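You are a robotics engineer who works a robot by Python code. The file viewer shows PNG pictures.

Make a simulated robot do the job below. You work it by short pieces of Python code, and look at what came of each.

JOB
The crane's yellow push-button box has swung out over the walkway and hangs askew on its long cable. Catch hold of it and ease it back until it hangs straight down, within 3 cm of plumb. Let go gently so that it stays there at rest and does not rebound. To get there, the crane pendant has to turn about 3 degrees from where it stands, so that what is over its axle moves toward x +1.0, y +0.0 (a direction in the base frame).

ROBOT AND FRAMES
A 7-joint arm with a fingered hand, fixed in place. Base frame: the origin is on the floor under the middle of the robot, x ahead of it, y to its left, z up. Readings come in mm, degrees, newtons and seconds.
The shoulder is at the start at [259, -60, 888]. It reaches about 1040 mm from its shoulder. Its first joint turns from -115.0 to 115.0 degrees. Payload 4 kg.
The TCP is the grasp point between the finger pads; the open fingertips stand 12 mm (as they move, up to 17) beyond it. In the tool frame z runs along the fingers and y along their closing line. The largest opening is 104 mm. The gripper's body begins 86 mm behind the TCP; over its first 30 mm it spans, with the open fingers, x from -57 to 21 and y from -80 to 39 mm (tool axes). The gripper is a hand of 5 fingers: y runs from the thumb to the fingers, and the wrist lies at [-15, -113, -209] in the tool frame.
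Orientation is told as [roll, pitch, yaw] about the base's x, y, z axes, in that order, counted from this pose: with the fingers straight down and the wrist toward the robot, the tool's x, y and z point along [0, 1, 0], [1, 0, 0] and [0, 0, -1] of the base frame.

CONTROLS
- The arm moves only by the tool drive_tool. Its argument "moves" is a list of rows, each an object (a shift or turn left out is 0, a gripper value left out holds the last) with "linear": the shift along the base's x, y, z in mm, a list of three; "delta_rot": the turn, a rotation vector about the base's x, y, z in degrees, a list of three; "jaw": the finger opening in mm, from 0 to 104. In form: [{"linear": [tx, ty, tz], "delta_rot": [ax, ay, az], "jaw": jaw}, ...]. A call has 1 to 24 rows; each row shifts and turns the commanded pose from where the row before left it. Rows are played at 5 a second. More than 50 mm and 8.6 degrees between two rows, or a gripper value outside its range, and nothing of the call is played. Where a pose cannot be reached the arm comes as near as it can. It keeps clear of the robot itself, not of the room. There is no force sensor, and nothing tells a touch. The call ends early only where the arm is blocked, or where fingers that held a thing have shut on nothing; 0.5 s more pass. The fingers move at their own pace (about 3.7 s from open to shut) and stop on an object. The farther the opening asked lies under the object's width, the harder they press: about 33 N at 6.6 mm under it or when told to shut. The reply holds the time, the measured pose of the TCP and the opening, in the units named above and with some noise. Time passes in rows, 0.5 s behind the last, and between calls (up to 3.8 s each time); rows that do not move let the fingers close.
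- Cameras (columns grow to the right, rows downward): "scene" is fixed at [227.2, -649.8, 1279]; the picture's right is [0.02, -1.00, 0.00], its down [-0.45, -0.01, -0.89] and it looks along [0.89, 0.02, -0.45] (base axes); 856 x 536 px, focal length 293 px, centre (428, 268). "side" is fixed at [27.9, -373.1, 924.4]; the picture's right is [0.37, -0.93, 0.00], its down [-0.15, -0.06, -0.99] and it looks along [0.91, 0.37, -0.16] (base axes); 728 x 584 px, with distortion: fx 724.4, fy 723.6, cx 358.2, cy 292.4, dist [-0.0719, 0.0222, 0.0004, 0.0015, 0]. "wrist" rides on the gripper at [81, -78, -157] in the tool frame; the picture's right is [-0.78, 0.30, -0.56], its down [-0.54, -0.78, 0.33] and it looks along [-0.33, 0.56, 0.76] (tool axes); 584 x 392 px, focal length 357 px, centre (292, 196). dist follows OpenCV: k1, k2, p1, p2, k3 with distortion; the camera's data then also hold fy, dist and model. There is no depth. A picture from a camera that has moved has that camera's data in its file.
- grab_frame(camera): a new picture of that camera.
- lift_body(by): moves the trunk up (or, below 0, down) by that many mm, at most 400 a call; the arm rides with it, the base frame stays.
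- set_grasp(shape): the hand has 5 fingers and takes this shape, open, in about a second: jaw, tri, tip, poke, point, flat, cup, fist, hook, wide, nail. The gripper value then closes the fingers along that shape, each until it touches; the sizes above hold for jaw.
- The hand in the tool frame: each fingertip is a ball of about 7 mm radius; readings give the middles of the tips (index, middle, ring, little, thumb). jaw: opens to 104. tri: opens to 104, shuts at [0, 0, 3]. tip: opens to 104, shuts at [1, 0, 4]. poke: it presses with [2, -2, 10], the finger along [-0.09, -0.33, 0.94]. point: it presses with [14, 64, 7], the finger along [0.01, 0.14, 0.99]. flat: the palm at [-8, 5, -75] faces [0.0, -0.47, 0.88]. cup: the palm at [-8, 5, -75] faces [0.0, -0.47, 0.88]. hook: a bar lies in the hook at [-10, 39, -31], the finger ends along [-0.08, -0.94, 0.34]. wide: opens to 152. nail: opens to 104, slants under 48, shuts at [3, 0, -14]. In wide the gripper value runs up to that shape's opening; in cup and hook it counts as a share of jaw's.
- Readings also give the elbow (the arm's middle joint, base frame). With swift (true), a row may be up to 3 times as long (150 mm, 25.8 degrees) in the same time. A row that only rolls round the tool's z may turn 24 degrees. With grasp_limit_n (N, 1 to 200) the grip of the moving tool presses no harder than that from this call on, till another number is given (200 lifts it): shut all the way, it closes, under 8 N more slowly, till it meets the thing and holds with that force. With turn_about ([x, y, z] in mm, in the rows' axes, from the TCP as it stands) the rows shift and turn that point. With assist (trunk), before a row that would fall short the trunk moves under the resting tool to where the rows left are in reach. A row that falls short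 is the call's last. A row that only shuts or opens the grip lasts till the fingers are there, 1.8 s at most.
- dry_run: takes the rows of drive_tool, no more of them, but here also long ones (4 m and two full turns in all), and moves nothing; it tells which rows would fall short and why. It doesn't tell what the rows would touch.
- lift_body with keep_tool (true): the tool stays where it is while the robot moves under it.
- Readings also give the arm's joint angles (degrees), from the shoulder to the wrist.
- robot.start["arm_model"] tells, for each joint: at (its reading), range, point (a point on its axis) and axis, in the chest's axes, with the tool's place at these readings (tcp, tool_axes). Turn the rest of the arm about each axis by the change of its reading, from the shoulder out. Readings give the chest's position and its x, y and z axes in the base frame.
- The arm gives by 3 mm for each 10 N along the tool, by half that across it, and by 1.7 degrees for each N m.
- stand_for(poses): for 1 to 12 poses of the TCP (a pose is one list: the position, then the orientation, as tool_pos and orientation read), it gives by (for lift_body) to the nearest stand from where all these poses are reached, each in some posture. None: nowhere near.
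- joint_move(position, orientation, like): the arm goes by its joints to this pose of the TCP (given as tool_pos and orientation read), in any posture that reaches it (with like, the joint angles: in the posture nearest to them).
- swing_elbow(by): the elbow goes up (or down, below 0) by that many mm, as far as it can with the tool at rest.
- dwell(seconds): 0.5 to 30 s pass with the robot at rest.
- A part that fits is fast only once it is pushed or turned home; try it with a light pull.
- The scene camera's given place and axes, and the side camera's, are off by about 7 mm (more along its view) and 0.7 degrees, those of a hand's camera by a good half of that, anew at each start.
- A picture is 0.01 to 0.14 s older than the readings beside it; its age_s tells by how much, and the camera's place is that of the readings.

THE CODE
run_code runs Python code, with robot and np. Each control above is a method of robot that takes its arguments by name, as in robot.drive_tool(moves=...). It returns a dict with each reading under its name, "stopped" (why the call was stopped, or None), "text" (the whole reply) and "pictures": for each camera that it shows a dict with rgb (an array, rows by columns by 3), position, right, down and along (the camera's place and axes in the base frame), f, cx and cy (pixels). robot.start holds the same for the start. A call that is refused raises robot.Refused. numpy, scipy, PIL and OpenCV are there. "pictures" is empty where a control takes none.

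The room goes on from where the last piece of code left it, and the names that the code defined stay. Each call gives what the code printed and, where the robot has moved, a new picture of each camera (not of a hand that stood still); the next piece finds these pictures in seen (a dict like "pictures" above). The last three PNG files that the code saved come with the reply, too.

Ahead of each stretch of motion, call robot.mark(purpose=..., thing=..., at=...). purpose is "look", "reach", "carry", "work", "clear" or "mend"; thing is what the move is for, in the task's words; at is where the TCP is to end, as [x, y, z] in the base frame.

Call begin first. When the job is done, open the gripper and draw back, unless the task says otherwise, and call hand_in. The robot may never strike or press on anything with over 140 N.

Request:
begin()

```text
The code runs in /workdir/runs/start0.
clock: 0.0
tool_pos: [704.7, 215.5, 763.8]
orientation: [0.1, 0.0, 0.0]
opening: 103.6
shape: jaw
fingertips: [[6.4, 57.8, 3.8], [-10.4, 59.3, 4.4], [-28.2, 58.8, -0.6], [-43.0, 58.0, -18.4], [-0.1, -59.2, 2.0]]
joint angles: [-84.3, 32.7, -57.5, 127.5, 65.4, 5.5, -24.8]
elbow: [316.7, 184.2, 1233.7]
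trunk travel left (down, up): [-423.0, 487.0]
chest position: [258.6, 4.0, 888.0]
chest axes: [[1.0, 0.0, -0.0006], [0.0, 1.0, -0.0052], [0.0006, 0.0052, 1.0]]
at 0 s; pictures: scene, wrist, side
```

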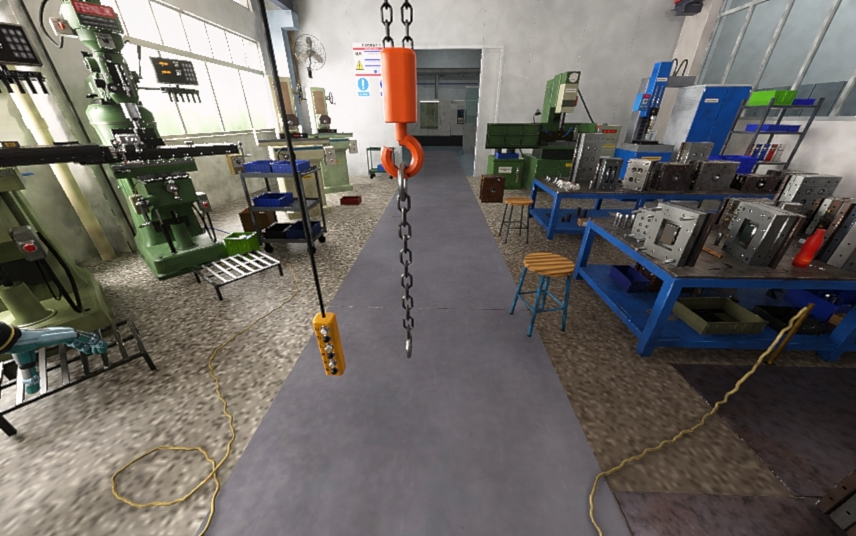

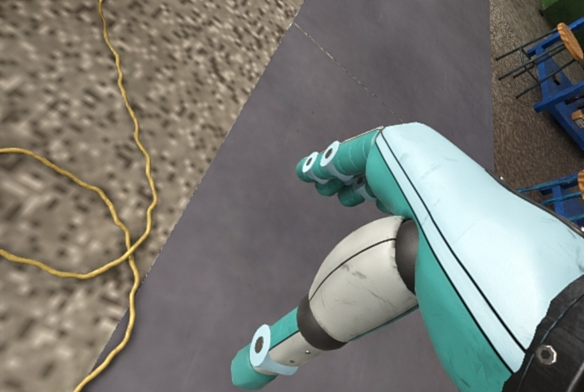

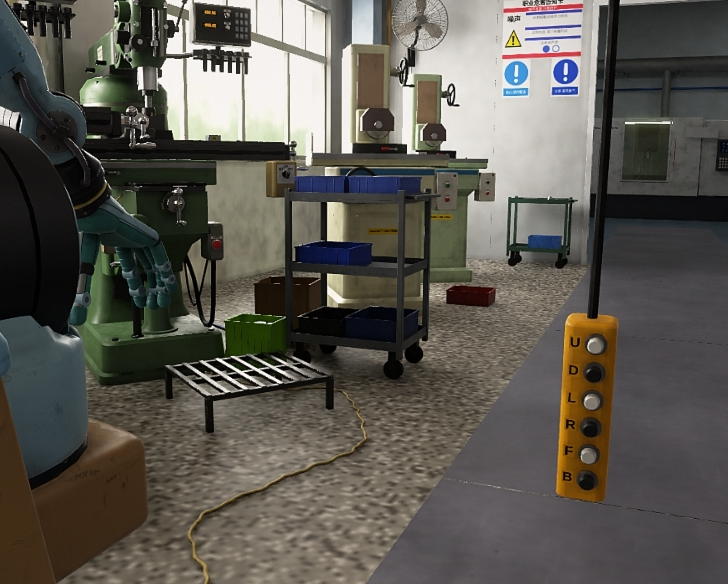

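```python
import numpy as np, cv2
from PIL import Image
s=robot.start
print({k:v for k,v in s.items() if k not in('pictures','text')})
for k,p in s['pictures'].items():
    print(k,{a:b for a,b in p.items() if a!='rgb'})
sc=s['pictures']['scene']; sd=s['pictures']['side']
Image.fromarray(sc['rgb']).crop((230,0,450,400)).resize((880,1600),Image.BICUBIC).save('a.png')
Image.fromarray(sd['rgb']).crop((520,280,660,520)).resize((840,1440),Image.BICUBIC).save('b.png')
Image.fromarray(sc['rgb']).crop((295,295,365,390)).resize((840,1140),Image.BICUBIC).save('c.png')
```

```text
{'stopped': None, 'clock': 0.0, 'tool_pos': [704.7, 215.5, 763.8], 'orientation': [0.1, 0.0, 0.0], 'opening': 103.6, 'shape': 'jaw', 'fingertips': [[6.4, 57.8, 3.8], [-10.4, 59.3, 4.4], [-28.2, 58.8, -0.6], [-43.0, 58.0, -18.4], [-0.1, -59.2, 2.0]], 'joint angles': [-84.3, 32.7, -57.5, 127.5, 65.4, 5.5, -24.8], 'elbow': [316.7, 184.2, 1233.7], 'trunk travel left (down, up)': [-423.0, 487.0], 'chest position': [258.6, 4.0, 888.0], 'chest axes': [[1.0, 0.0, -0.0006], [0.0, 1.0, -0.0052], [0.0006, 0.0052, 1.0]], 'arm_model': {'at': [-84.3, 32.69, -57.49, 127.51, 65.35, 5.49, -24.76], 'range': [[-112.0, 112.0], [-18.0, 155.0], [-147.0, 147.0], [2.0, 147.0], [-164.0, 164.0], [-115.0, 115.0], [-172.0, 172.0]], 'point': [[-0.5, -64.1, -100.9], [-0.6, -64.6, -0.9], [6.2, 3.2, 106.5], [57.4, 176.1, 345.6], [161.1, 198.1, 276.1], [332.2, 189.7, 86.2], [374.4, 190.2, 30.3]], 'axis': [[0.0006, 0.0052, -1.0], [-0.9951, 0.0993, -0.0001], [0.0531, 0.533, 0.8444], [-0.4641, 0.7619, -0.4518], [0.669, -0.0328, -0.7425], [0.3341, 0.9056, 0.2611], [0.6025, 0.0078, -0.7981]], 'slides': [False, False, False, False, False, False, False], 'tcp': [445.8, 206.7, -122.8], 'tool_axes': [[-0.0001, 1.0, 0.0097], [1.0, 0.0001, 0.0008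], [0.0008, 0.0097, -1.0]]}}
scene {'position': array([ 227.2, -649.8, 1279. ]), 'right': array([ 0.0239, -0.9997,  0.    ]), 'down': array([-0.4545, -0.0109, -0.8907]), 'along': array([ 0.8904,  0.0213, -0.4546]), 'f': 292.9, 'cx': 428.0, 'cy': 268.0, 'age_s': 0.107}
wrist {'position': array([627.5, 295.9, 921.7]), 'right': array([ 0.296 , -0.7763,  0.5565]), 'down': array([-0.7771, -0.5346, -0.3322]), 'along': array([ 0.5554, -0.3341, -0.7615]), 'f': 357.1, 'cx': 292.0, 'cy': 196.0, 'age_s': 0.097}
side {'position': array([  27.9, -373.1,  924.4]), 'right': array([ 0.3738, -0.9275,  0.    ]), 'down': array([-0.1524, -0.0614, -0.9864]), 'along': array([ 0.9149,  0.3688, -0.1644]), 'f': 724.4, 'cx': 358.2, 'cy': 292.4, 'fy': 723.6, 'dist': array([-0.0719,  0.0222,  0.0004,  0.0015,  0.    ]), 'model': 'radial', 'age_s': 0.097}
at 0 s; pictures: a.png, b.png, c.png
```

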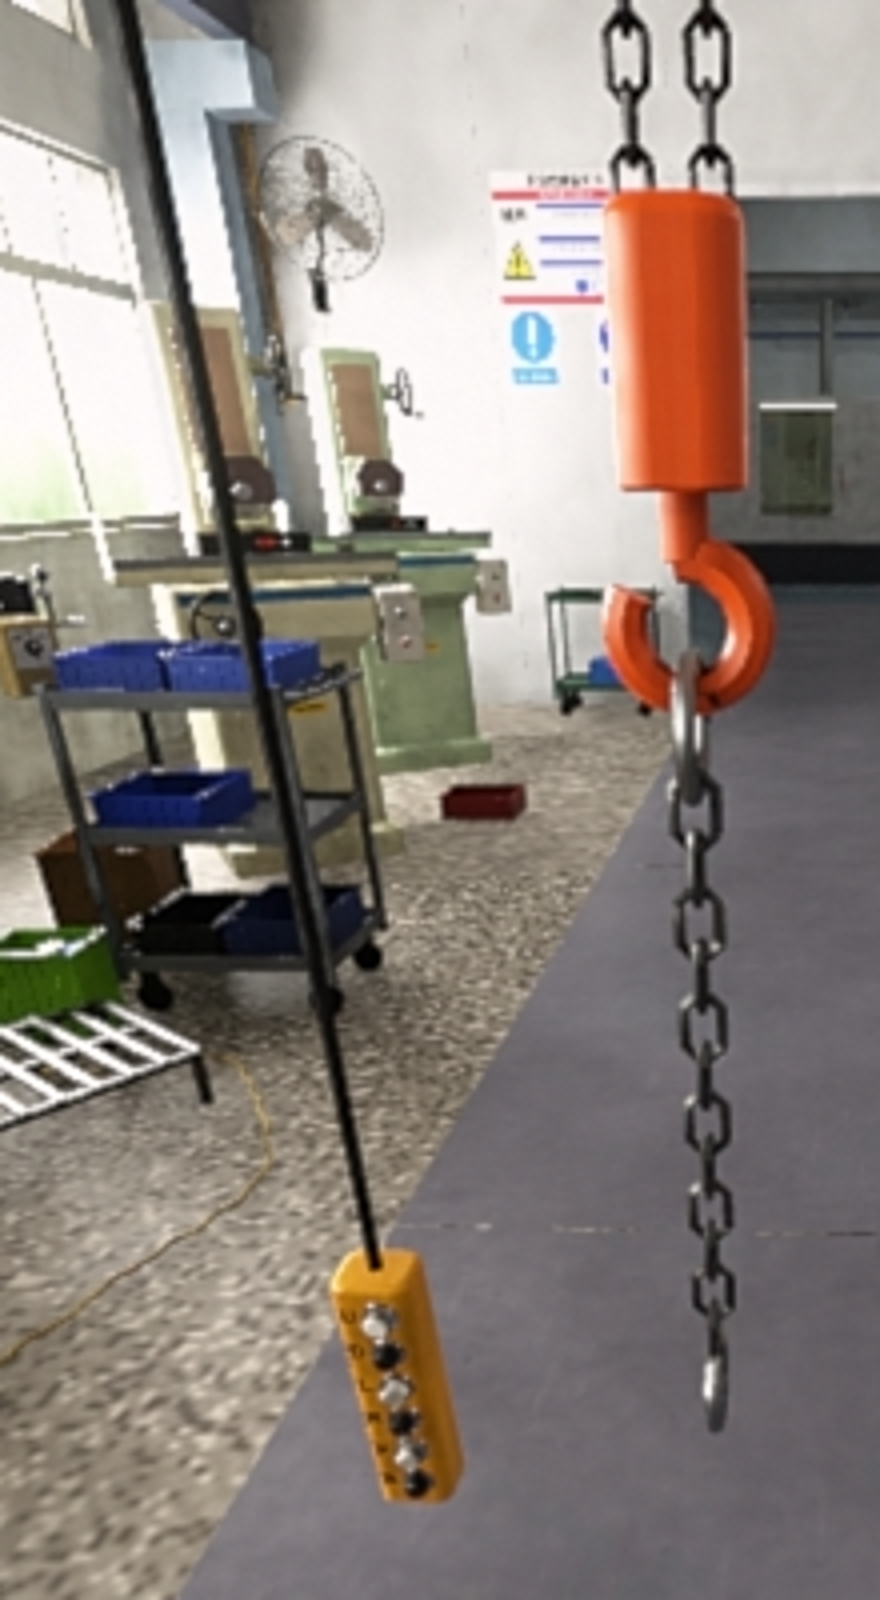

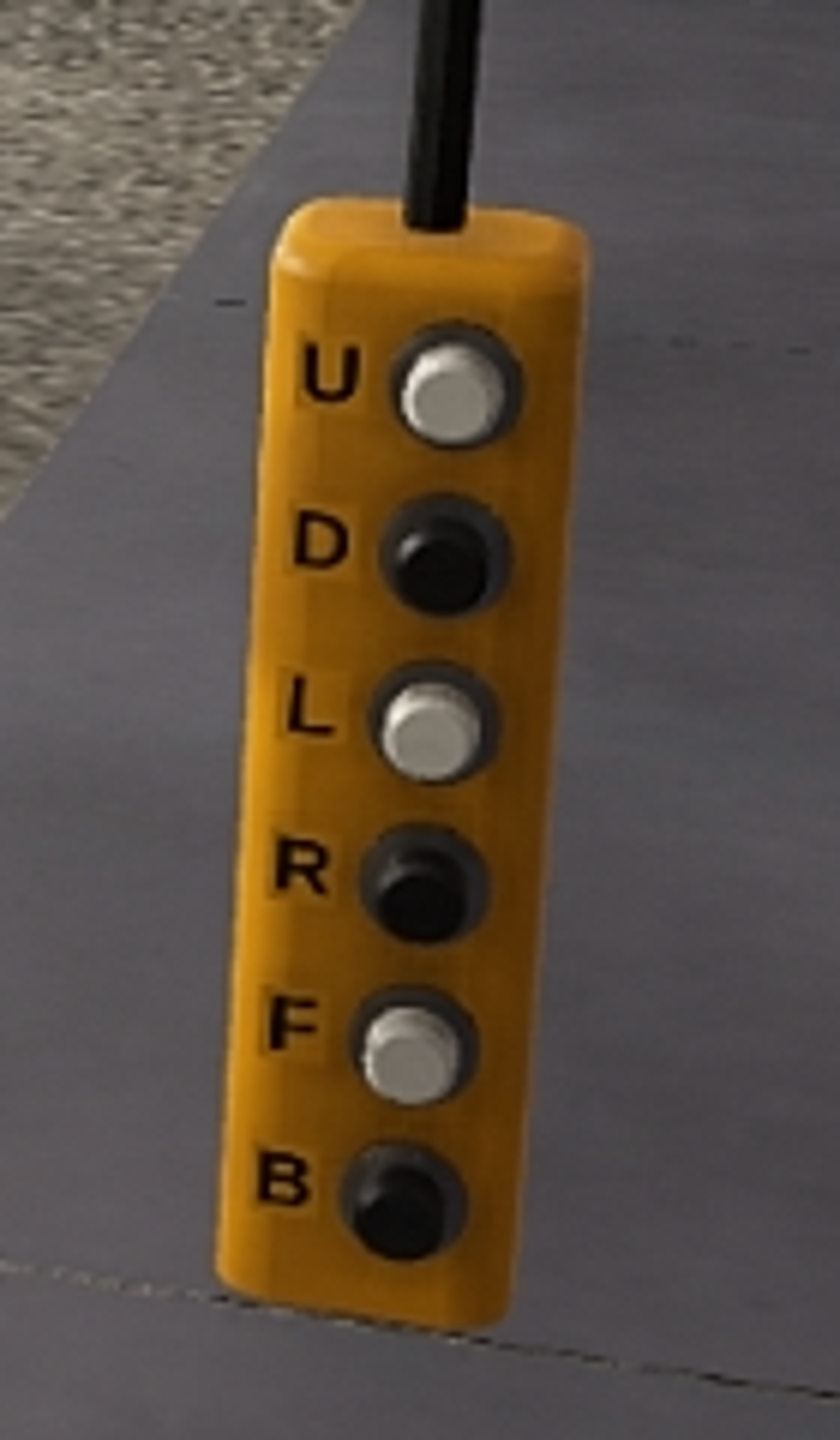

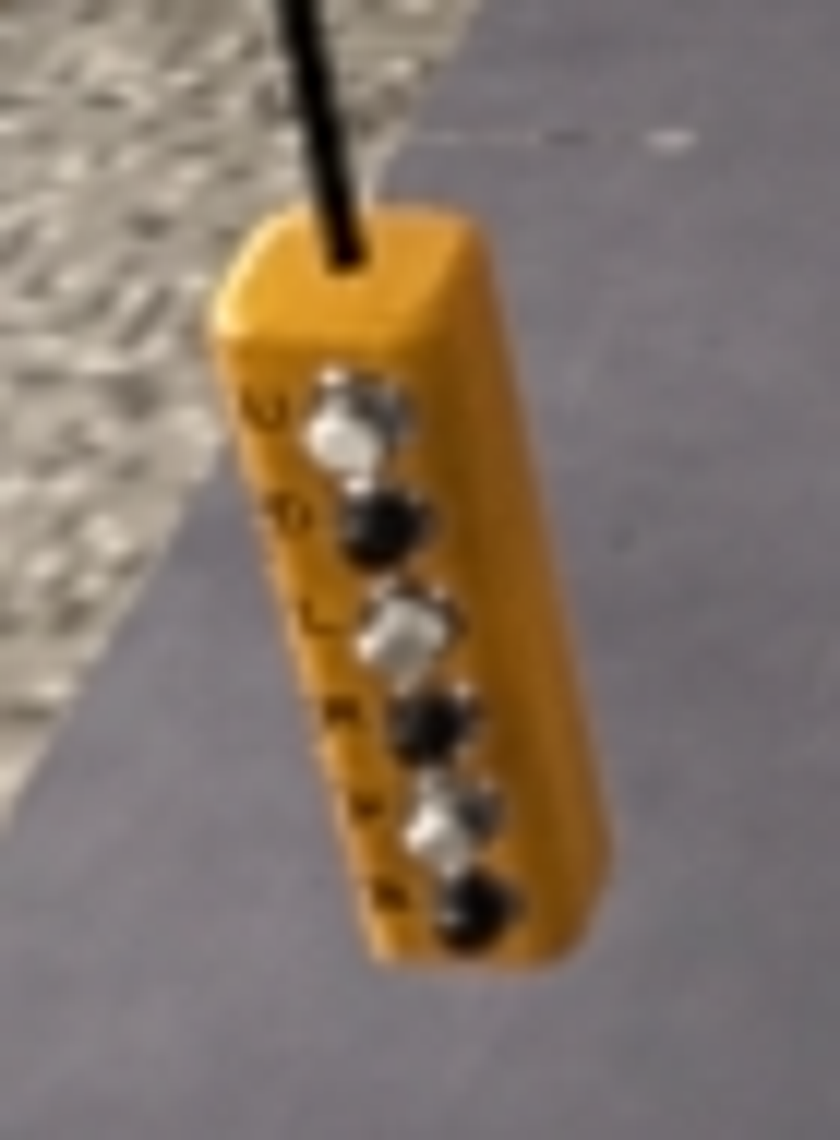

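```python
def ray(p,u,v):
    if 'dist' in p:
        K=np.array([[p['f'],0,p['cx']],[0,p['fy'],p['cy']],[0,0,1]])
        x,y=cv2.undistortPoints(np.array([[[u,v]]],float),K,np.array(p['dist']))[0,0]
    else:
        x,y=(u-p['cx'])/p['f'],(v-p['cy'])/p['f']
    d=np.array(p['along'])+x*np.array(p['right'])+y*np.array(p['down'])
    return np.array(p['position'],float),d/np.linalg.norm(d)
def proj(p,X):
    X=np.atleast_2d(X)-p['position']
    c=np.c_[X@p['right'],X@p['down'],X@p['along']]
    if 'dist' in p:
        K=np.array([[p['f'],0,p['cx']],[0,p['fy'],p['cy']],[0,0,1]])
        return cv2.projectPoints(c,np.zeros(3),np.zeros(3),K,np.array(p['dist']))[0][:,0]
    return np.c_[p['cx']+p['f']*c[:,0]/c[:,2],p['cy']+p['f']*c[:,1]/c[:,2]]
def tri(*rs):
    A=np.zeros((3,3));b=np.zeros(3)
    for o,d in rs:
        M=np.eye(3)-np.outer(d,d);A+=M;b+=M@o
    X=np.linalg.solve(A,b)
    return X,[np.linalg.norm(np.cross(X-o,d)) for o,d in rs]
fb=lambda x,y:(520+x/6-0.5,280+y/6-0.5)
fc=lambda x,y:(295+x/12-0.5,295+y/12-0.5)
pairs={'cable':((436,228),(346,262)),'U':((449,402),(343,445)),'D':((440,574),(375,540)),'L':((429,740),(398,645)),'R':((418,902),(423,738)),'F':((408,1062),(441,835)),'B':((397,1220),(465,922))}
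for k,(a,b) in pairs.items():
    print(k,tri(ray(sd,*fb(*a)),ray(sc,*fc(*b))))
def ymask(rgb):
    h=cv2.cvtColor(rgb,cv2.COLOR_RGB2HSV)
    return (h[...,0]>12)&(h[...,0]<26)&(h[...,1]>170)&(h[...,2]>70)
frames=[]
for i in range(6):
    r=robot.grab_frame(camera='side'); p=r['pictures']['side']
    r2=robot.grab_frame(camera='scene'); p2=r2['pictures']['scene']
    frames.append((p,p2))
    m=ymask(p['rgb'])[290:520,480:700]; ys,xs=np.nonzero(m)
    m2=ymask(p2['rgb'])[300:400,295:370]; y2,x2=np.nonzero(m2)
    print(r.get('clock'),xs.mean()+480,ys.mean()+290,len(xs),x2.mean()+295,y2.mean()+300)
```

```text
cable (array([ 940.35100885, -316.07068386,  747.89497021]), [np.float64(0.9571207445580459), np.float64(0.9571207445581065)])
U (array([ 904.0151941 , -322.97728036,  719.88375441]), [np.float64(1.2976171900758835), np.float64(1.2976171900759481)])
D (array([ 912.27544665, -322.43990396,  682.59876437]), [np.float64(0.9785911127559894), np.float64(0.9785911127559556)])
L (array([ 913.07592459, -322.34598761,  647.36724978]), [np.float64(1.1660956229996484), np.float64(1.1660956229996269)])
R (array([ 917.64156275, -321.83882945,  611.20533504]), [np.float64(1.1183620390432454), np.float64(1.1183620390432016)])
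F (array([ 917.67060425, -321.61473393,  576.52395546]), [np.float64(0.8248155378900526), np.float64(0.8248155378901297)])
B (array([ 922.5159083 , -321.12580595,  539.47890625]), [np.float64(0.7745730478003674), np.float64(0.7745730478003408)])
None 584.7946593001842 404.8503683241252 6516 329.80755608028335 340.7343565525384
None 584.8022399509052 404.86882479288124 6518 329.8056872037915 340.7037914691943
None 584.8086249232658 404.8727747084101 6516 329.7922077922078 340.75324675324674
None 584.811117936118 404.8682432432432 6512 329.7872340425532 340.69621749408986
None 584.790726239828 404.85766927683096 6513 329.81678486997635 340.72340425531917
None 584.7974237080202 404.8770127281092 6521 329.8002364066194 340.75295508274235
at 0 s; pictures: none, as the robot has not moved
```

```python
for i in range(10):
    frames.append((robot.grab_frame(camera='side')['pictures']['side'],robot.grab_frame(camera='scene')['pictures']['scene']))
SD0=np.mean([f[0]['rgb'].astype(float) for f in frames],0); SC0=np.mean([f[1]['rgb'].astype(float) for f in frames],0)
Image.fromarray(SD0.astype(np.uint8)).resize((1456,1168),Image.BICUBIC).save('a.png')
Image.fromarray(SC0.astype(np.uint8)).resize((1712,1072),Image.BICUBIC).save('b.png')
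np.set_printoptions(linewidth=200,precision=3,suppress=True)
g=SC0.mean(2)
for v in range(0,316,15):
    u=int(round(261+(323.5-261)*v/316))
    print(v,u-7,g[v,u-7:u+8].round().astype(int))
g=SD0.mean(2)
for v in range(0,316,15):
    u=int(round(613+(592.5-613)*v/316))
    print(v,u-10,g[v,u-10:u+11].round().astype(int))
```

```text
0 254 [105 105 105  82  68  32  19  22  16  58 130 140 145 148 148]
15 257 [118 116 114  92  74  36  21  23  16  88 185 184 179 179 181]
30 260 [118 113 115 120 112  58  25  24  19 100 205 208 205 208 208]
45 263 [131 136 137 112  84  47  29  25  38 132 239 242 238 239 241]
60 266 [145 146 147 124  99  58  35  31  60 156 242 252 250 250 250]
75 269 [191 179 172 146 105  61  43  36  89 198 243 249 249 250 251]
90 272 [179 179 154 133 130  77  42  38  37  76 123 119 117 116 114]
105 275 [181 186 153 125 106  71  43  37  35  74 124 123 119 116 111]
120 278 [201 240 249 239 123  48  38  35  31  43  68 108  79  66  60]
135 281 [30 34 32 49 76 51 25 22 21 27 29 27 40 73 69]
150 284 [ 53  51  51  67  92  60  24  17  24  61  91  89  97  98 102]
165 287 [92 88 88 86 75 44 19 14 39 87 94 57 49 52 52]
180 290 [ 83  88  92  93  58  32  14  10  23  55  59  59  90 108 106]
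195 293 [ 95 104 108 115  74  42  17   8  23  61  69  51  79  95  91]
210 296 [60 60 60 60 58 43 19  9 21 55 59 58 65 83 85]
225 299 [ 9  8  7 12 32 27 14  7 27 69 73 48 15  4 19]
240 301 [45 47 45 45 43 36 23 15 11 25 56 48 32 33 70]
255 304 [77 95 80 76 89 61 30 14  8 33 75 67 60 63 79]
270 307 [111  96  96 111 123  89  44  11   3  51 112 129 132 122 107]
285 310 [144 152 155 133 115  81  33   7  10  65 124 106 120 141 143]
300 313 [142 137 137 151 169 149  67   3  12  72 138 141 143 148 166]
315 316 [206 169 143 144 150 128  56   7  21  76 139 135 132 135 136]
0 603 [196 197 198 193 203 161  78  22  25  27  23   6   6   7   7   0  21 213 192 189 189]
15 602 [42 42 42 41 38 50 88 44 39 42 40  8  8  8  7  8 20 40 41 40 41]
30 601 [ 48  49  48  48  43  60 101  39  35  37  35   9   6   7   8   6   2  55  48  47  47]
45 600 [ 55  55  55  55  53  56 105  66  33  38  40  10   7   7   8  10  20  52  56  53  53]
60 599 [ 27  27  26  24  20  51 114  53  26  30  30   8   5   6   7   9   8  29  26  26  27]
75 598 [30 32 31 31 31 26 71 46 22 26 27 10  5  6  6  6  7 24 32 32 33]
90 597 [15 19 18 18 17 30 75 39 21 25 27  8  7  7  7  7  4 24 25 27 28]
105 596 [64 66 67 67 67 67 70 39 17 21 20 12  8  8  8  6 13 64 72 70 70]
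120 595 [ 86  93  94  92  92  94  84  66  23  27  30  10   7   8   9   6  15  99 100  97  97]
135 594 [85 88 88 89 89 89 96 56 23 26 26 12  6  7  7  5 23 98 93 91 89]
150 593 [85 86 87 87 88 91 56 47 21 24 25  7  6  7  6  3 26 87 89 87 86]
165 592 [91 79 82 81 82 81 64 36 21 23 23  7  7  8  7  2  6 94 83 81 83]
180 591 [79 72 79 80 80 79 82 45 23 25 24 13  7  8  6  2 31 77 77 75 73]
195 590 [48  6 11 12 11  7 70 46 29 29 32 11  7  8  8  5  7 11 10 10  9]
210 589 [72 17 10 13 11 18 62 34 26 29 29  8  7  8  7  7  9 14 14 14 15]
225 588 [67 46 48 50 47 50 66 33 21 24 20  7  6  7  7  3 28 47 48 45 46]
240 587 [57 54 59 57 56 57 47 27 19 20 21  6  7  7  6  3 33 59 55 54 54]
255 586 [85 64 59 59 59 56 53 23 20 21 17  9  8  9  6  3 53 56 52 52 53]
270 585 [86 90 98 76 79 61 36 30 30 31 20  8  8  8  6  6 70 75 71 71 69]
285 585 [87 86 87 86 68 30 25 25 26 18  6  8  8  4 17 74 87 81 80 81 80]
300 584 [92 91 90 91 68 41 17 20 22  9  6  8  8  4 19 95 86 84 84 84 84]
315 583 [116 114 115 130  43  30  16  20  22   5   5   4   4   3  32 130 117 115 115 117 119]
at 0 s; pictures: a.png, b.png
```

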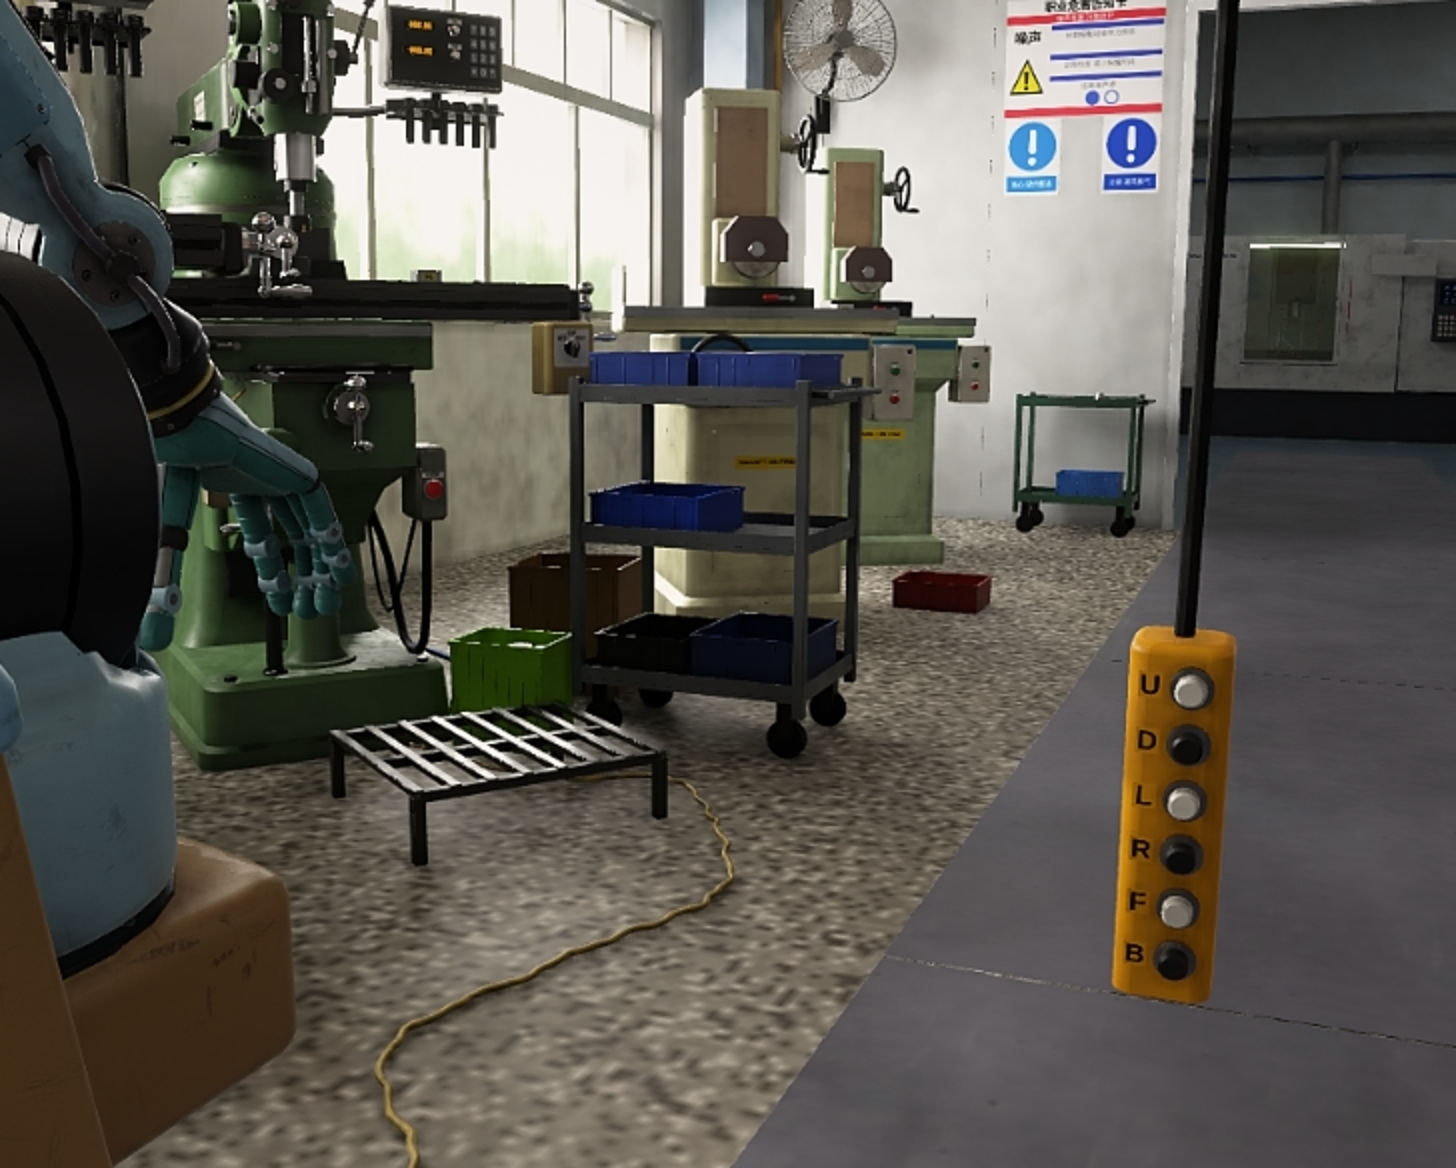

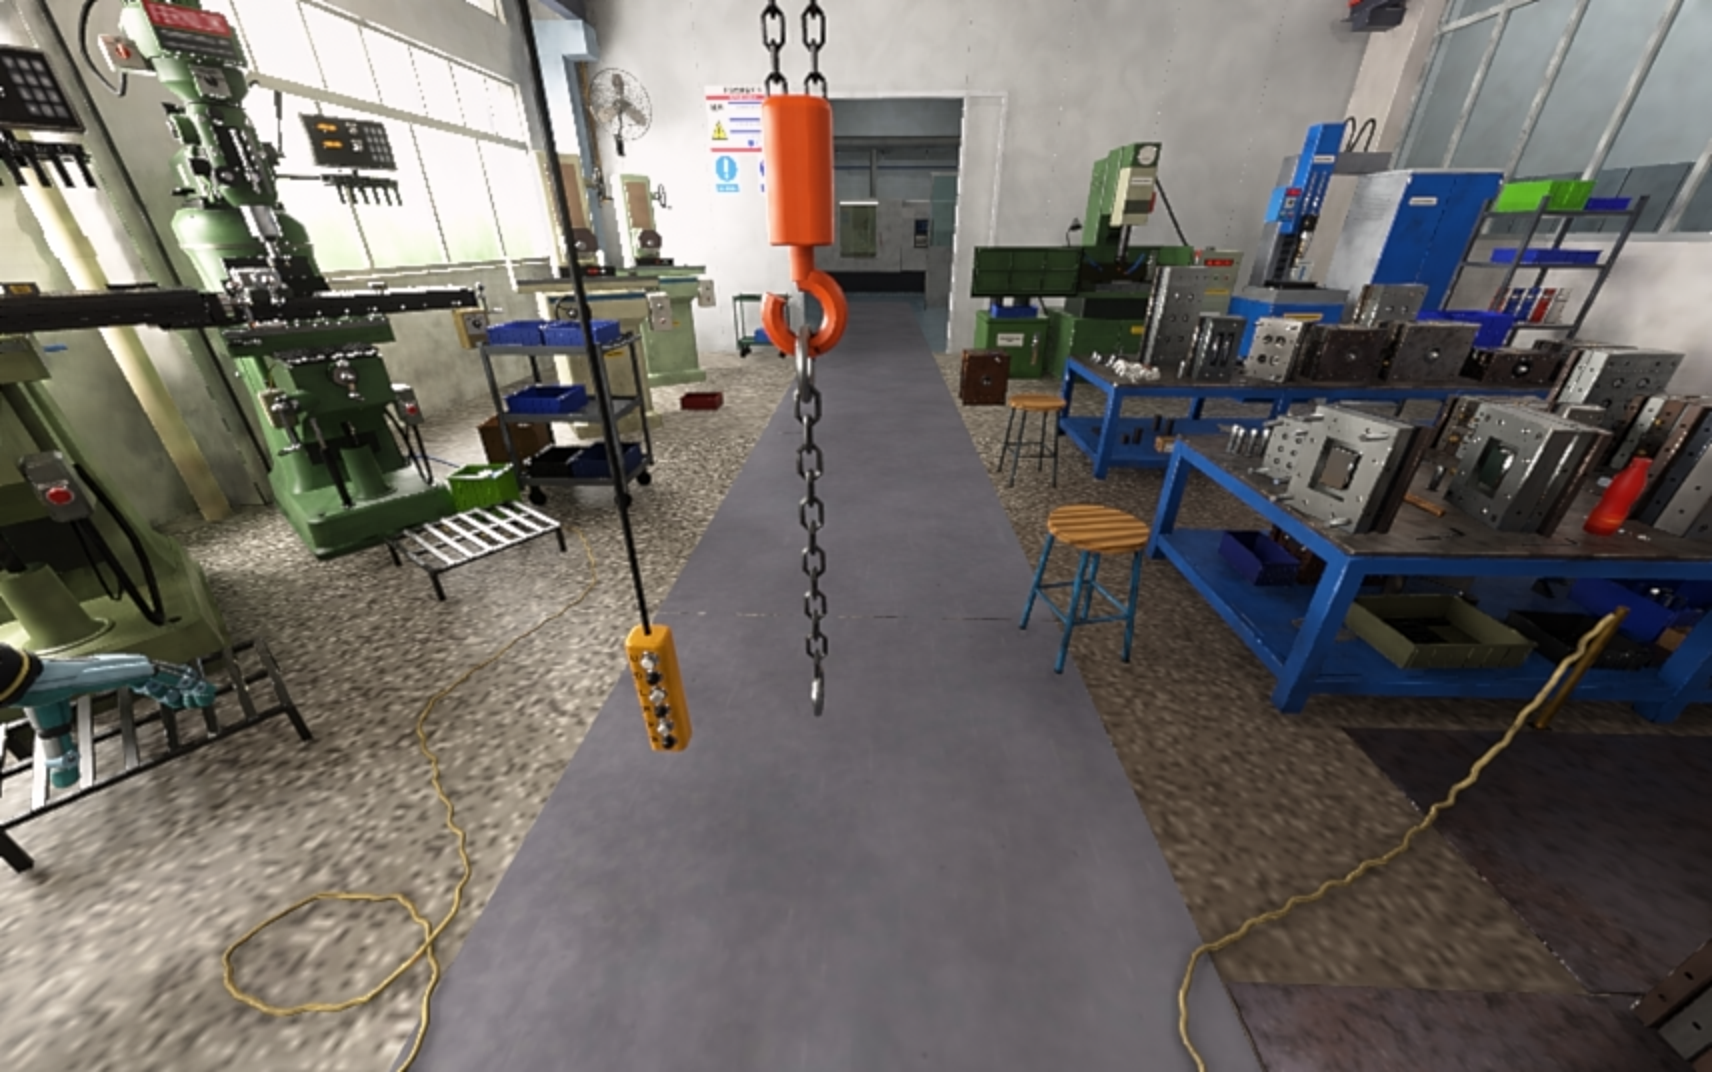

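```python
from scipy.spatial.transform import Rotation as Rot
from scipy.optimize import least_squares
from scipy import ndimage as ndi
def rays(p,uv):
    uv=np.asarray(uv,float).reshape(-1,2)
    if 'dist' in p:
        K=np.array([[p['f'],0,p['cx']],[0,p['fy'],p['cy']],[0,0,1]])
        xy=cv2.undistortPoints(uv[:,None,:].copy(),K,np.array(p['dist']))[:,0]
    else: xy=(uv-[p['cx'],p['cy']])/p['f']
    d=np.array(p['along'])+xy[:,:1]*np.array(p['right'])+xy[:,1:]*np.array(p['down'])
    return d/np.linalg.norm(d,axis=1)[:,None]
def segs(img,minlen=20):
    g=cv2.cvtColor(img.astype(np.uint8),cv2.COLOR_RGB2GRAY)
    L=cv2.createLineSegmentDetector(cv2.LSD_REFINE_ADV).detect(g)[0].reshape(-1,4)
    l=np.hypot(L[:,0]-L[:,2],L[:,1]-L[:,3])
    return L[l>minlen],l[l>minlen]
res={}
for name,p,img in(('scene',sc,SC0),('side',sd,SD0)):
    L,l=segs(img,18)
    a=rays(p,L[:,:2]);b=rays(p,L[:,2:]);n=np.cross(a,b);ang=np.linalg.norm(n,axis=1);n/=ang[:,None]
    mid=(L[:,:2]+L[:,2:])/2
    if name=='scene': ex=(np.abs(mid[:,0]-(261+62.5*mid[:,1]/316))<8)&(mid[:,1]<316)|((abs(mid[:,0]-330)<25)&(abs(mid[:,1]-345)<40))
    else: ex=(np.abs(mid[:,0]-(614-21*mid[:,1]/316))<8)&(mid[:,1]<316)|((abs(mid[:,0]-588)<40)&(abs(mid[:,1]-405)<100))
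    x=np.zeros(3)
    for th in(2.0,1.5,1.0,0.8,0.6):
        nn=Rot.from_rotvec(x).apply(n); ax=np.abs(nn).argmin(1); e=np.abs(nn).min(1); ok=(e<np.radians(th))&~ex
        f=lambda x:(Rot.from_rotvec(x).apply(n[ok])[np.arange(ok.sum()),ax[ok]])*l[ok]
        r=least_squares(f,x,loss='soft_l1',f_scale=0.1);x=r.x
    J=r.jac;cov=np.linalg.inv(J.T@J)*np.mean(r.fun**2)
    print(name,np.degrees(x),np.degrees(np.sqrt(np.diag(cov))),[(ok&(ax==k)).sum() for k in range(3)],np.sqrt(np.mean(r.fun**2)))
    okv=ok&(ax==2)
    r2=least_squares(lambda y:Rot.from_rotvec([y[0],y[1],0]).apply(n[okv])[:,2]*l[okv],x[:2],loss='soft_l1',f_scale=0.1)
    print(' verticals only',np.degrees(r2.x))
    res[name]=x
    im=cv2.resize(img.astype(np.uint8),None,fx=2,fy=2)
    for s_,k in zip(L[ok],ax[ok]):
        cv2.line(im,tuple((s_[:2]*2+.5).astype(int)),tuple((s_[2:]*2+.5).astype(int)),[(255,0,0),(0,255,0),(0,255,255)][k],1)
    Image.fromarray(im).save(name+'_l.png')
```

```text
scene [0.032 0.171 0.819] [0.055 0.048 0.146] [np.int64(33), np.int64(23), np.int64(94)] 0.19444913386315316
 verticals only [0.027 0.173]
side [-0.455  0.073  0.238] [0.039 0.084 0.225] [np.int64(26), np.int64(52), np.int64(84)] 0.22258794461667863
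 verticals only [-0.396 -0.003]
at 0 s; pictures: scene_l.png, side_l.png
```

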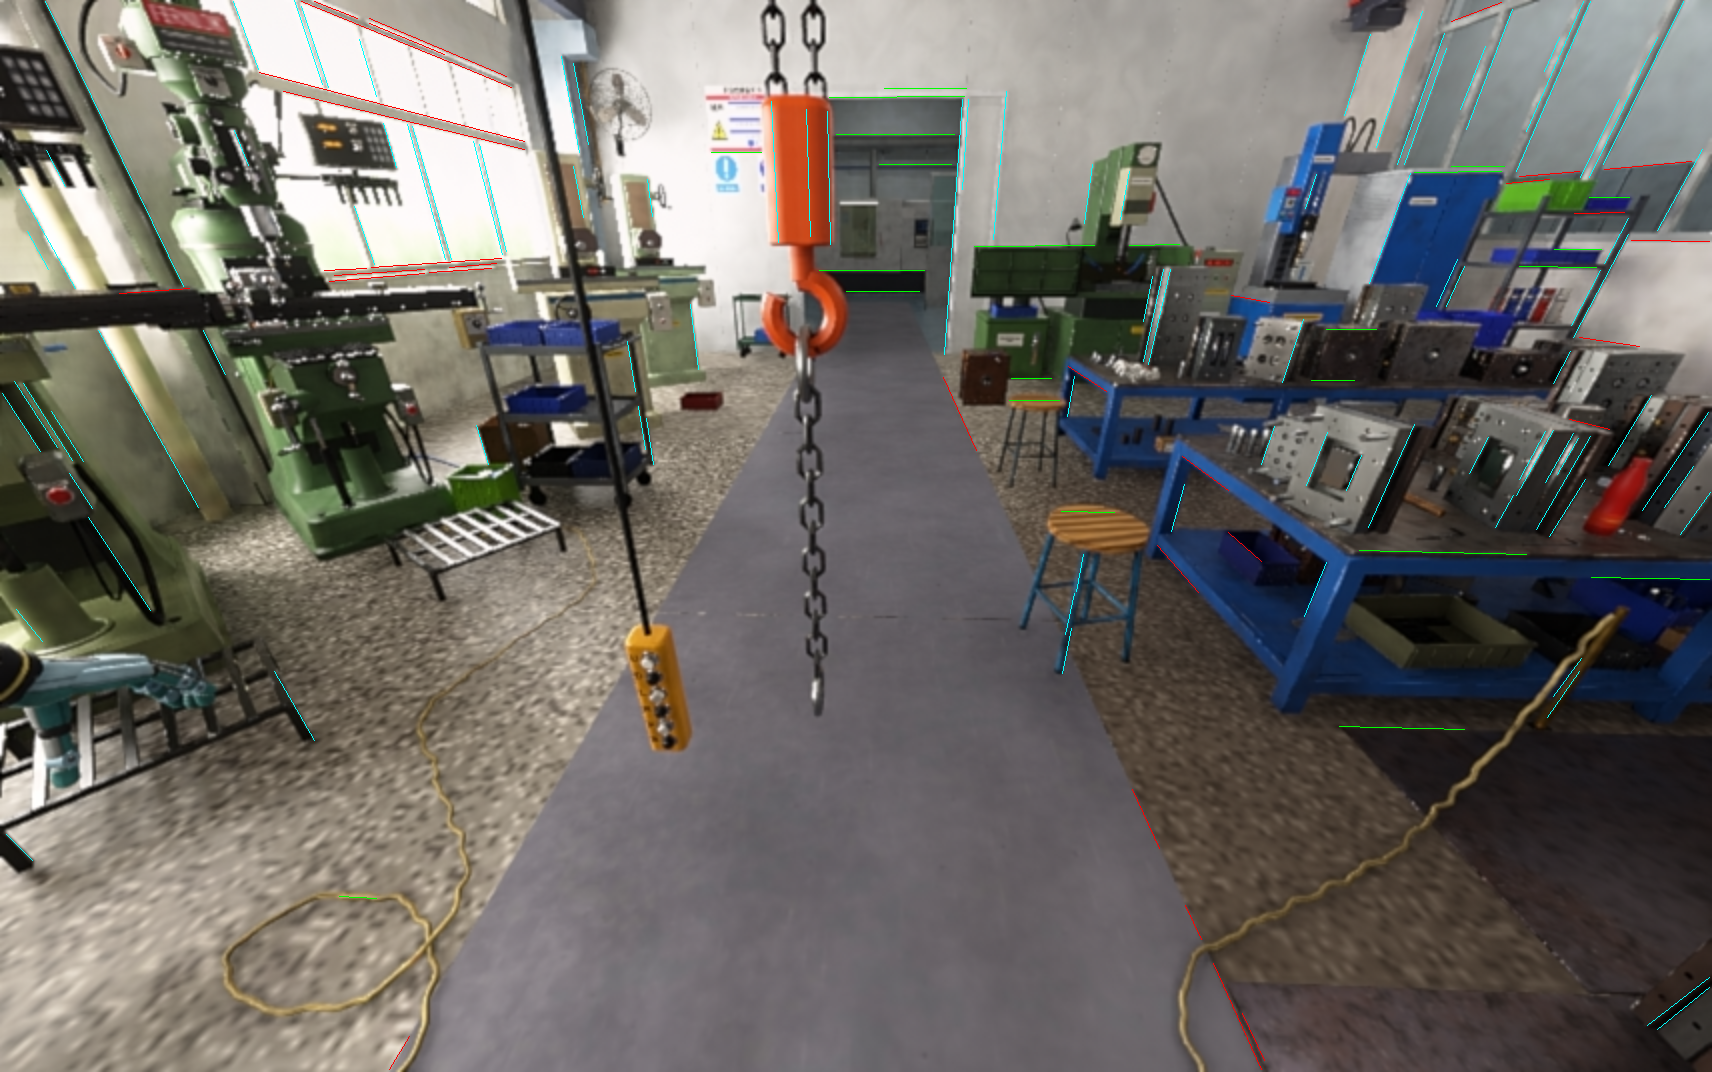

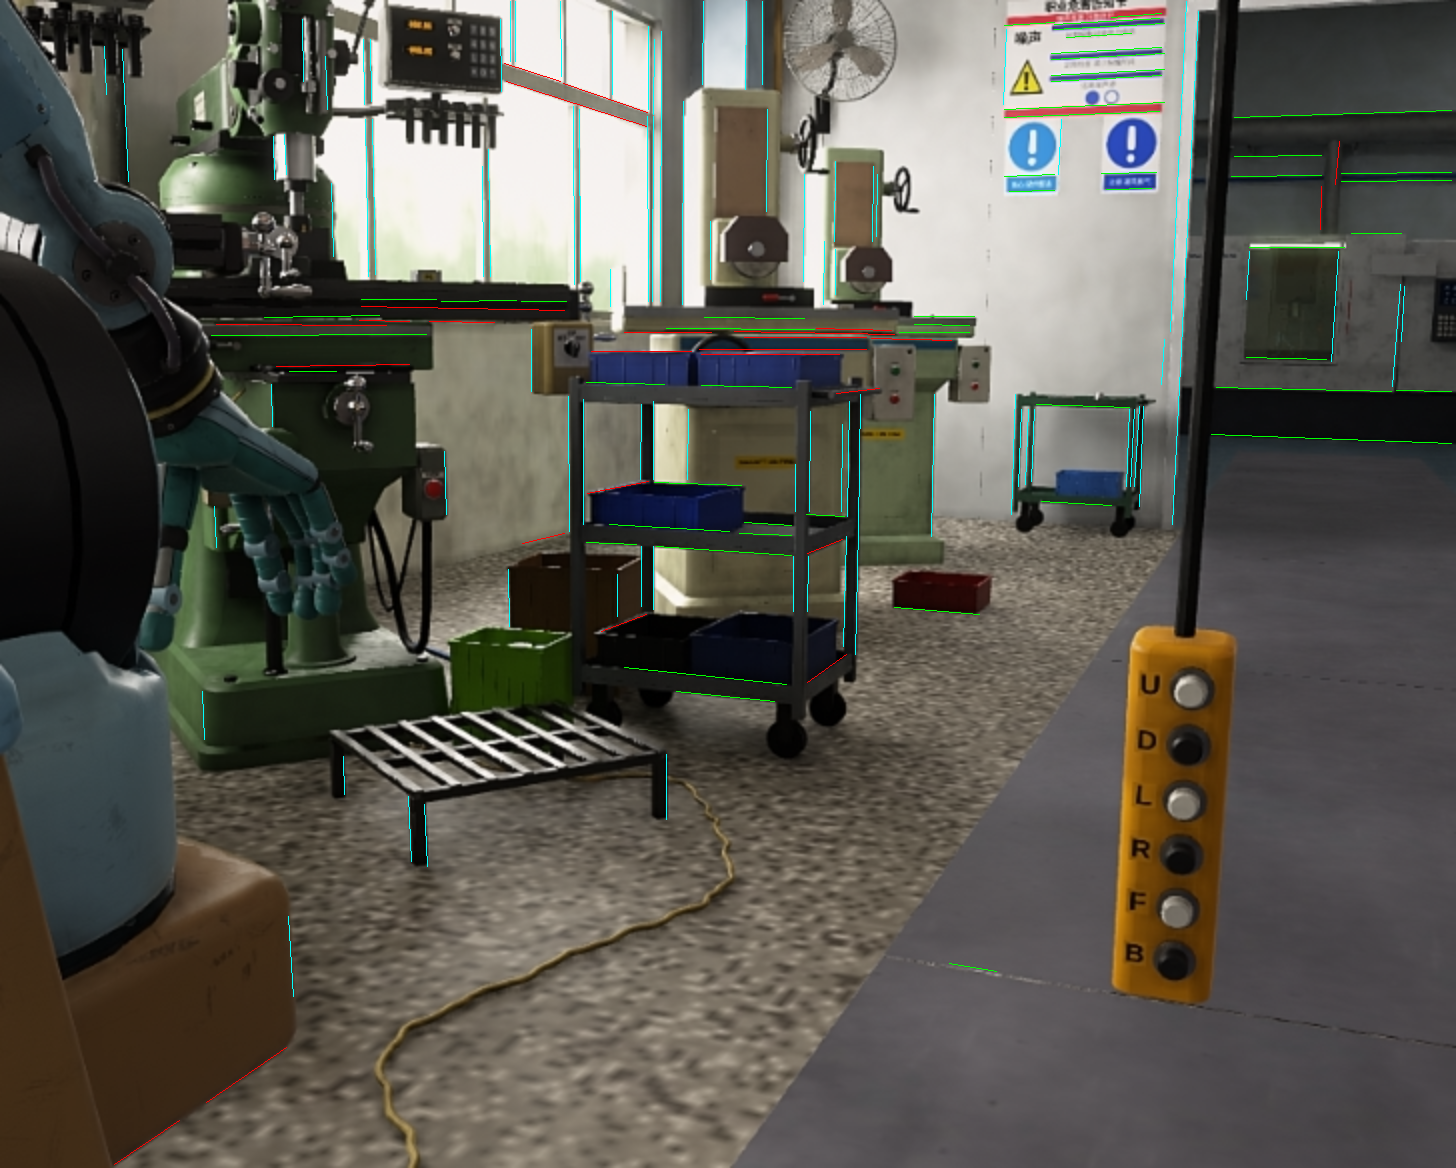

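```python
def corr(p,x,dp=(0,0,0)):
    q=dict(p);R=Rot.from_rotvec(x)
    for k in('right','down','along'): q[k]=R.apply(np.array(p[k]))
    q['position']=np.array(p['position'])+dp
    return q
scC=corr(sc,res['scene']);sdC=corr(sd,res['side'])
def cable_edges(img,u0,u1,v0,v1,w0,w1):
    g=img.mean(2);out=[]
    for v in range(v0,v1):
        t=(v-v0)/(v1-v0);u=u0+(u1-u0)*t;w=w0+(w1-w0)*t
        d=np.diff(g[v]);e=[]
        for sgn,c in((-1,u-w/2),(1,u+w/2)):
            i0=int(round(c-0.5));idx=np.arange(i0-2,i0+3);k=idx[np.argmax(sgn*d[idx])]
            ww=np.clip(sgn*d[k-1:k+2],0,None)
            e+=[(ww*np.arange(k-1,k+2)).sum()/max(ww.sum(),1e-6)+0.5,ww.sum()]
        out.append([v]+e)
    return np.array(out)
def plane_fit(p,uv):
    d=rays(p,uv);ok=np.ones(len(d),bool)
    for it in range(6):
        n=np.linalg.svd(d[ok])[2][-1];e=d@n*p['f'];sd_=1.48*np.median(np.abs(e[ok]));ok=np.abs(e)<2.5*sd_
    if n[1]<0:n=-n
    return n,sd_,ok.sum()
def cable_plane(p,E,th=25):
    nl,s1,c1=plane_fit(p,E[E[:,2]>th][:,[1,0]]);nr,s2,c2=plane_fit(p,E[E[:,4]>th][:,[3,0]])
    n=nl+nr;n/=np.linalg.norm(n);print('  ',nl,nr,s1,s2,c1,c2)
    return n,nl,nr
E1=cable_edges(SC0,260.5,323,0,312,5,3);E2=cable_edges(SD0,614,593,0,312,11.5,10.5)
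for a,b in((sc,sd),(scC,sdC)):
    n1,l1,r1=cable_plane(a,E1);n2,l2,r2=cable_plane(b,E2)
    d=np.cross(n1,n2);d/=d[2]
    print('dir',np.degrees(np.arctan(d[:2])),'tilt if no y',np.degrees(np.arctan(-n1[2]/n1[0])),np.degrees(np.arctan(-l1[2]/l1[0])),np.degrees(np.arctan(-r1[2]/r1[0])))
    d=np.cross(r1,r2);d/=d[2];print('right only',np.degrees(np.arctan(d[:2])))
    for k,(aa,bb) in pairs.items():
        print(k,tri(ray(b,*fb(*aa)),ray(a,*fc(*bb))))
```

```text
[-0.427  0.904  0.001] [-0.417  0.909 -0.   ] 0.4152933246626923 0.10924552060780067 286 281
   [-0.065  0.998  0.024] [-0.053  0.998  0.022] 0.31468719134269385 0.10885444694497468 303 280
dir [-3.203 -1.517] tilt if no y 0.053649309949349404 0.12442847237292183 -0.018769152574443324
right only [-3.118 -1.424]
cable (array([ 940.351, -316.071,  747.895]), [np.float64(0.9571207445580459), np.float64(0.9571207445581065)])
U (array([ 904.015, -322.977,  719.884]), [np.float64(1.2976171900758835), np.float64(1.2976171900759481)])
D (array([ 912.275, -322.44 ,  682.599]), [np.float64(0.9785911127559894), np.float64(0.9785911127559556)])
L (array([ 913.076, -322.346,  647.367]), [np.float64(1.1660956229996484), np.float64(1.1660956229996269)])
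R (array([ 917.642, -321.839,  611.205]), [np.float64(1.1183620390432454), np.float64(1.1183620390432016)])
F (array([ 917.671, -321.615,  576.524]), [np.float64(0.8248155378900526), np.float64(0.8248155378901297)])
B (array([ 922.516, -321.126,  539.479]), [np.float64(0.7745730478003674), np.float64(0.7745730478003408)])
   [-0.44   0.898  0.003] [-0.43   0.903  0.002] 0.41529332466266256 0.10924552060762395 286 281
   [-0.069  0.997  0.017] [-0.057  0.998  0.014] 0.31468719134251993 0.10885444694497727 303 280
dir [-1.761 -0.99 ] tilt if no y 0.2874845071802689 0.35535368679124346 0.2181008396575672
right only [-1.68  -0.904]
cable (array([ 924.766, -312.342,  750.987]), [np.float64(1.9801149055861558), np.float64(1.98011490558603)])
U (array([ 888.897, -319.573,  723.494]), [np.float64(1.5413634610660365), np.float64(1.5413634610660694)])
D (array([ 896.344, -319.253,  687.066]), [np.float64(1.962565229087288), np.float64(1.96256522908738)])
L (array([ 896.574, -319.395,  652.655]), [np.float64(1.8512422707375265), np.float64(1.8512422707374616)])
R (array([ 900.432, -319.119,  617.407]), [np.float64(1.9890791581832612), np.float64(1.9890791581832188)])
F (array([ 899.85 , -319.149,  583.66 ]), [np.float64(2.346288033765321), np.float64(2.3462880337652527)])
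B (array([ 903.946, -318.899,  547.662]), [np.float64(2.48878206482328), np.float64(2.4887820648233285)])
at 0 s; pictures: none, as the robot has not moved
```

```python
import PIL.ImageDraw as ID
def plot(series,fn,yr=1.5):
    im=Image.new('RGB',(1000,300*len(series)),'white');dr=ID.Draw(im)
    for i,(x,y) in enumerate(series):
        dr.line((0,150+300*i,1000,150+300*i),fill='gray');dr.line((0,300*i,1000,300*i),fill='black')
        for a,b in zip(x,y):
            if abs(b)<yr:
                X=(a-min(x))/(max(x)-min(x))*980+10;Y=150+300*i-b/yr*150;dr.ellipse((X-2,Y-2,X+2,Y+2),fill='blue')
    im.save(fn)
ser=[]
for p,E in((scC,E1),(sdC,E2)):
    n,nl,nr=cable_plane(p,E)
    for nn,c in((nl,1),(nr,3)):
        ok=E[:,c+1]>25
        ser.append((E[ok,0],rays(p,E[ok][:,[c,0]])@nn*p['f']))
plot(ser,'a.png')
def box_edges(img,v0,v1,u0,u1):
    y=img[...,0]-img[...,2];out=[]
    for v in range(v0,v1):
        r=y[v,u0:u1];idx=np.nonzero(r>45)[0];a,b=idx[0],idx[-1]
        d=np.diff(r)
        wl=np.clip(d[a-3:a+2],0,None);wr=np.clip(-d[b-2:b+3],0,None)
        out.append([v,u0+(wl*np.arange(a-3,a+2)).sum()/wl.sum()+.5,wl.sum(),u0+(wr*np.arange(b-2,b+3)).sum()/wr.sum()+.5,wr.sum()])
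    return np.array(out)
B1=box_edges(SC0,326,364,300,360);B2=box_edges(SD0,330,488,540,640)
n1,l1,r1=cable_plane(scC,B1);n2,l2,r2=cable_plane(sdC,B2)
d=np.cross(n1,n2);d/=d[2];print('box dir',np.degrees(np.arctan(d[:2])),[np.degrees(np.arctan(-n[2]/n[0])) for n in(n1,l1,r1)])
print('width side',np.arccos(l2@r2)*905)
```

```text
[-0.44   0.898  0.003] [-0.43   0.903  0.002] 0.41529332466266256 0.10924552060762395 286 281
   [-0.069  0.997  0.017] [-0.057  0.998  0.014] 0.31468719134251993 0.10885444694497727 303 280
   [-0.492  0.87  -0.026] [-0.411  0.911 -0.022] 0.03348544521353718 0.09410712555718218 26 38
   [-0.103  0.995 -0.007] [-0.034  0.999 -0.003] 0.10228711999547639 0.08357372968636671 158 151
box dir [-2.803  0.11 ] [np.float64(-3.0201606029737613), np.float64(-3.0053026494040687), np.float64(-3.0379123761092277)]
width side 62.99239816619803
at 0 s; pictures: a.png
```

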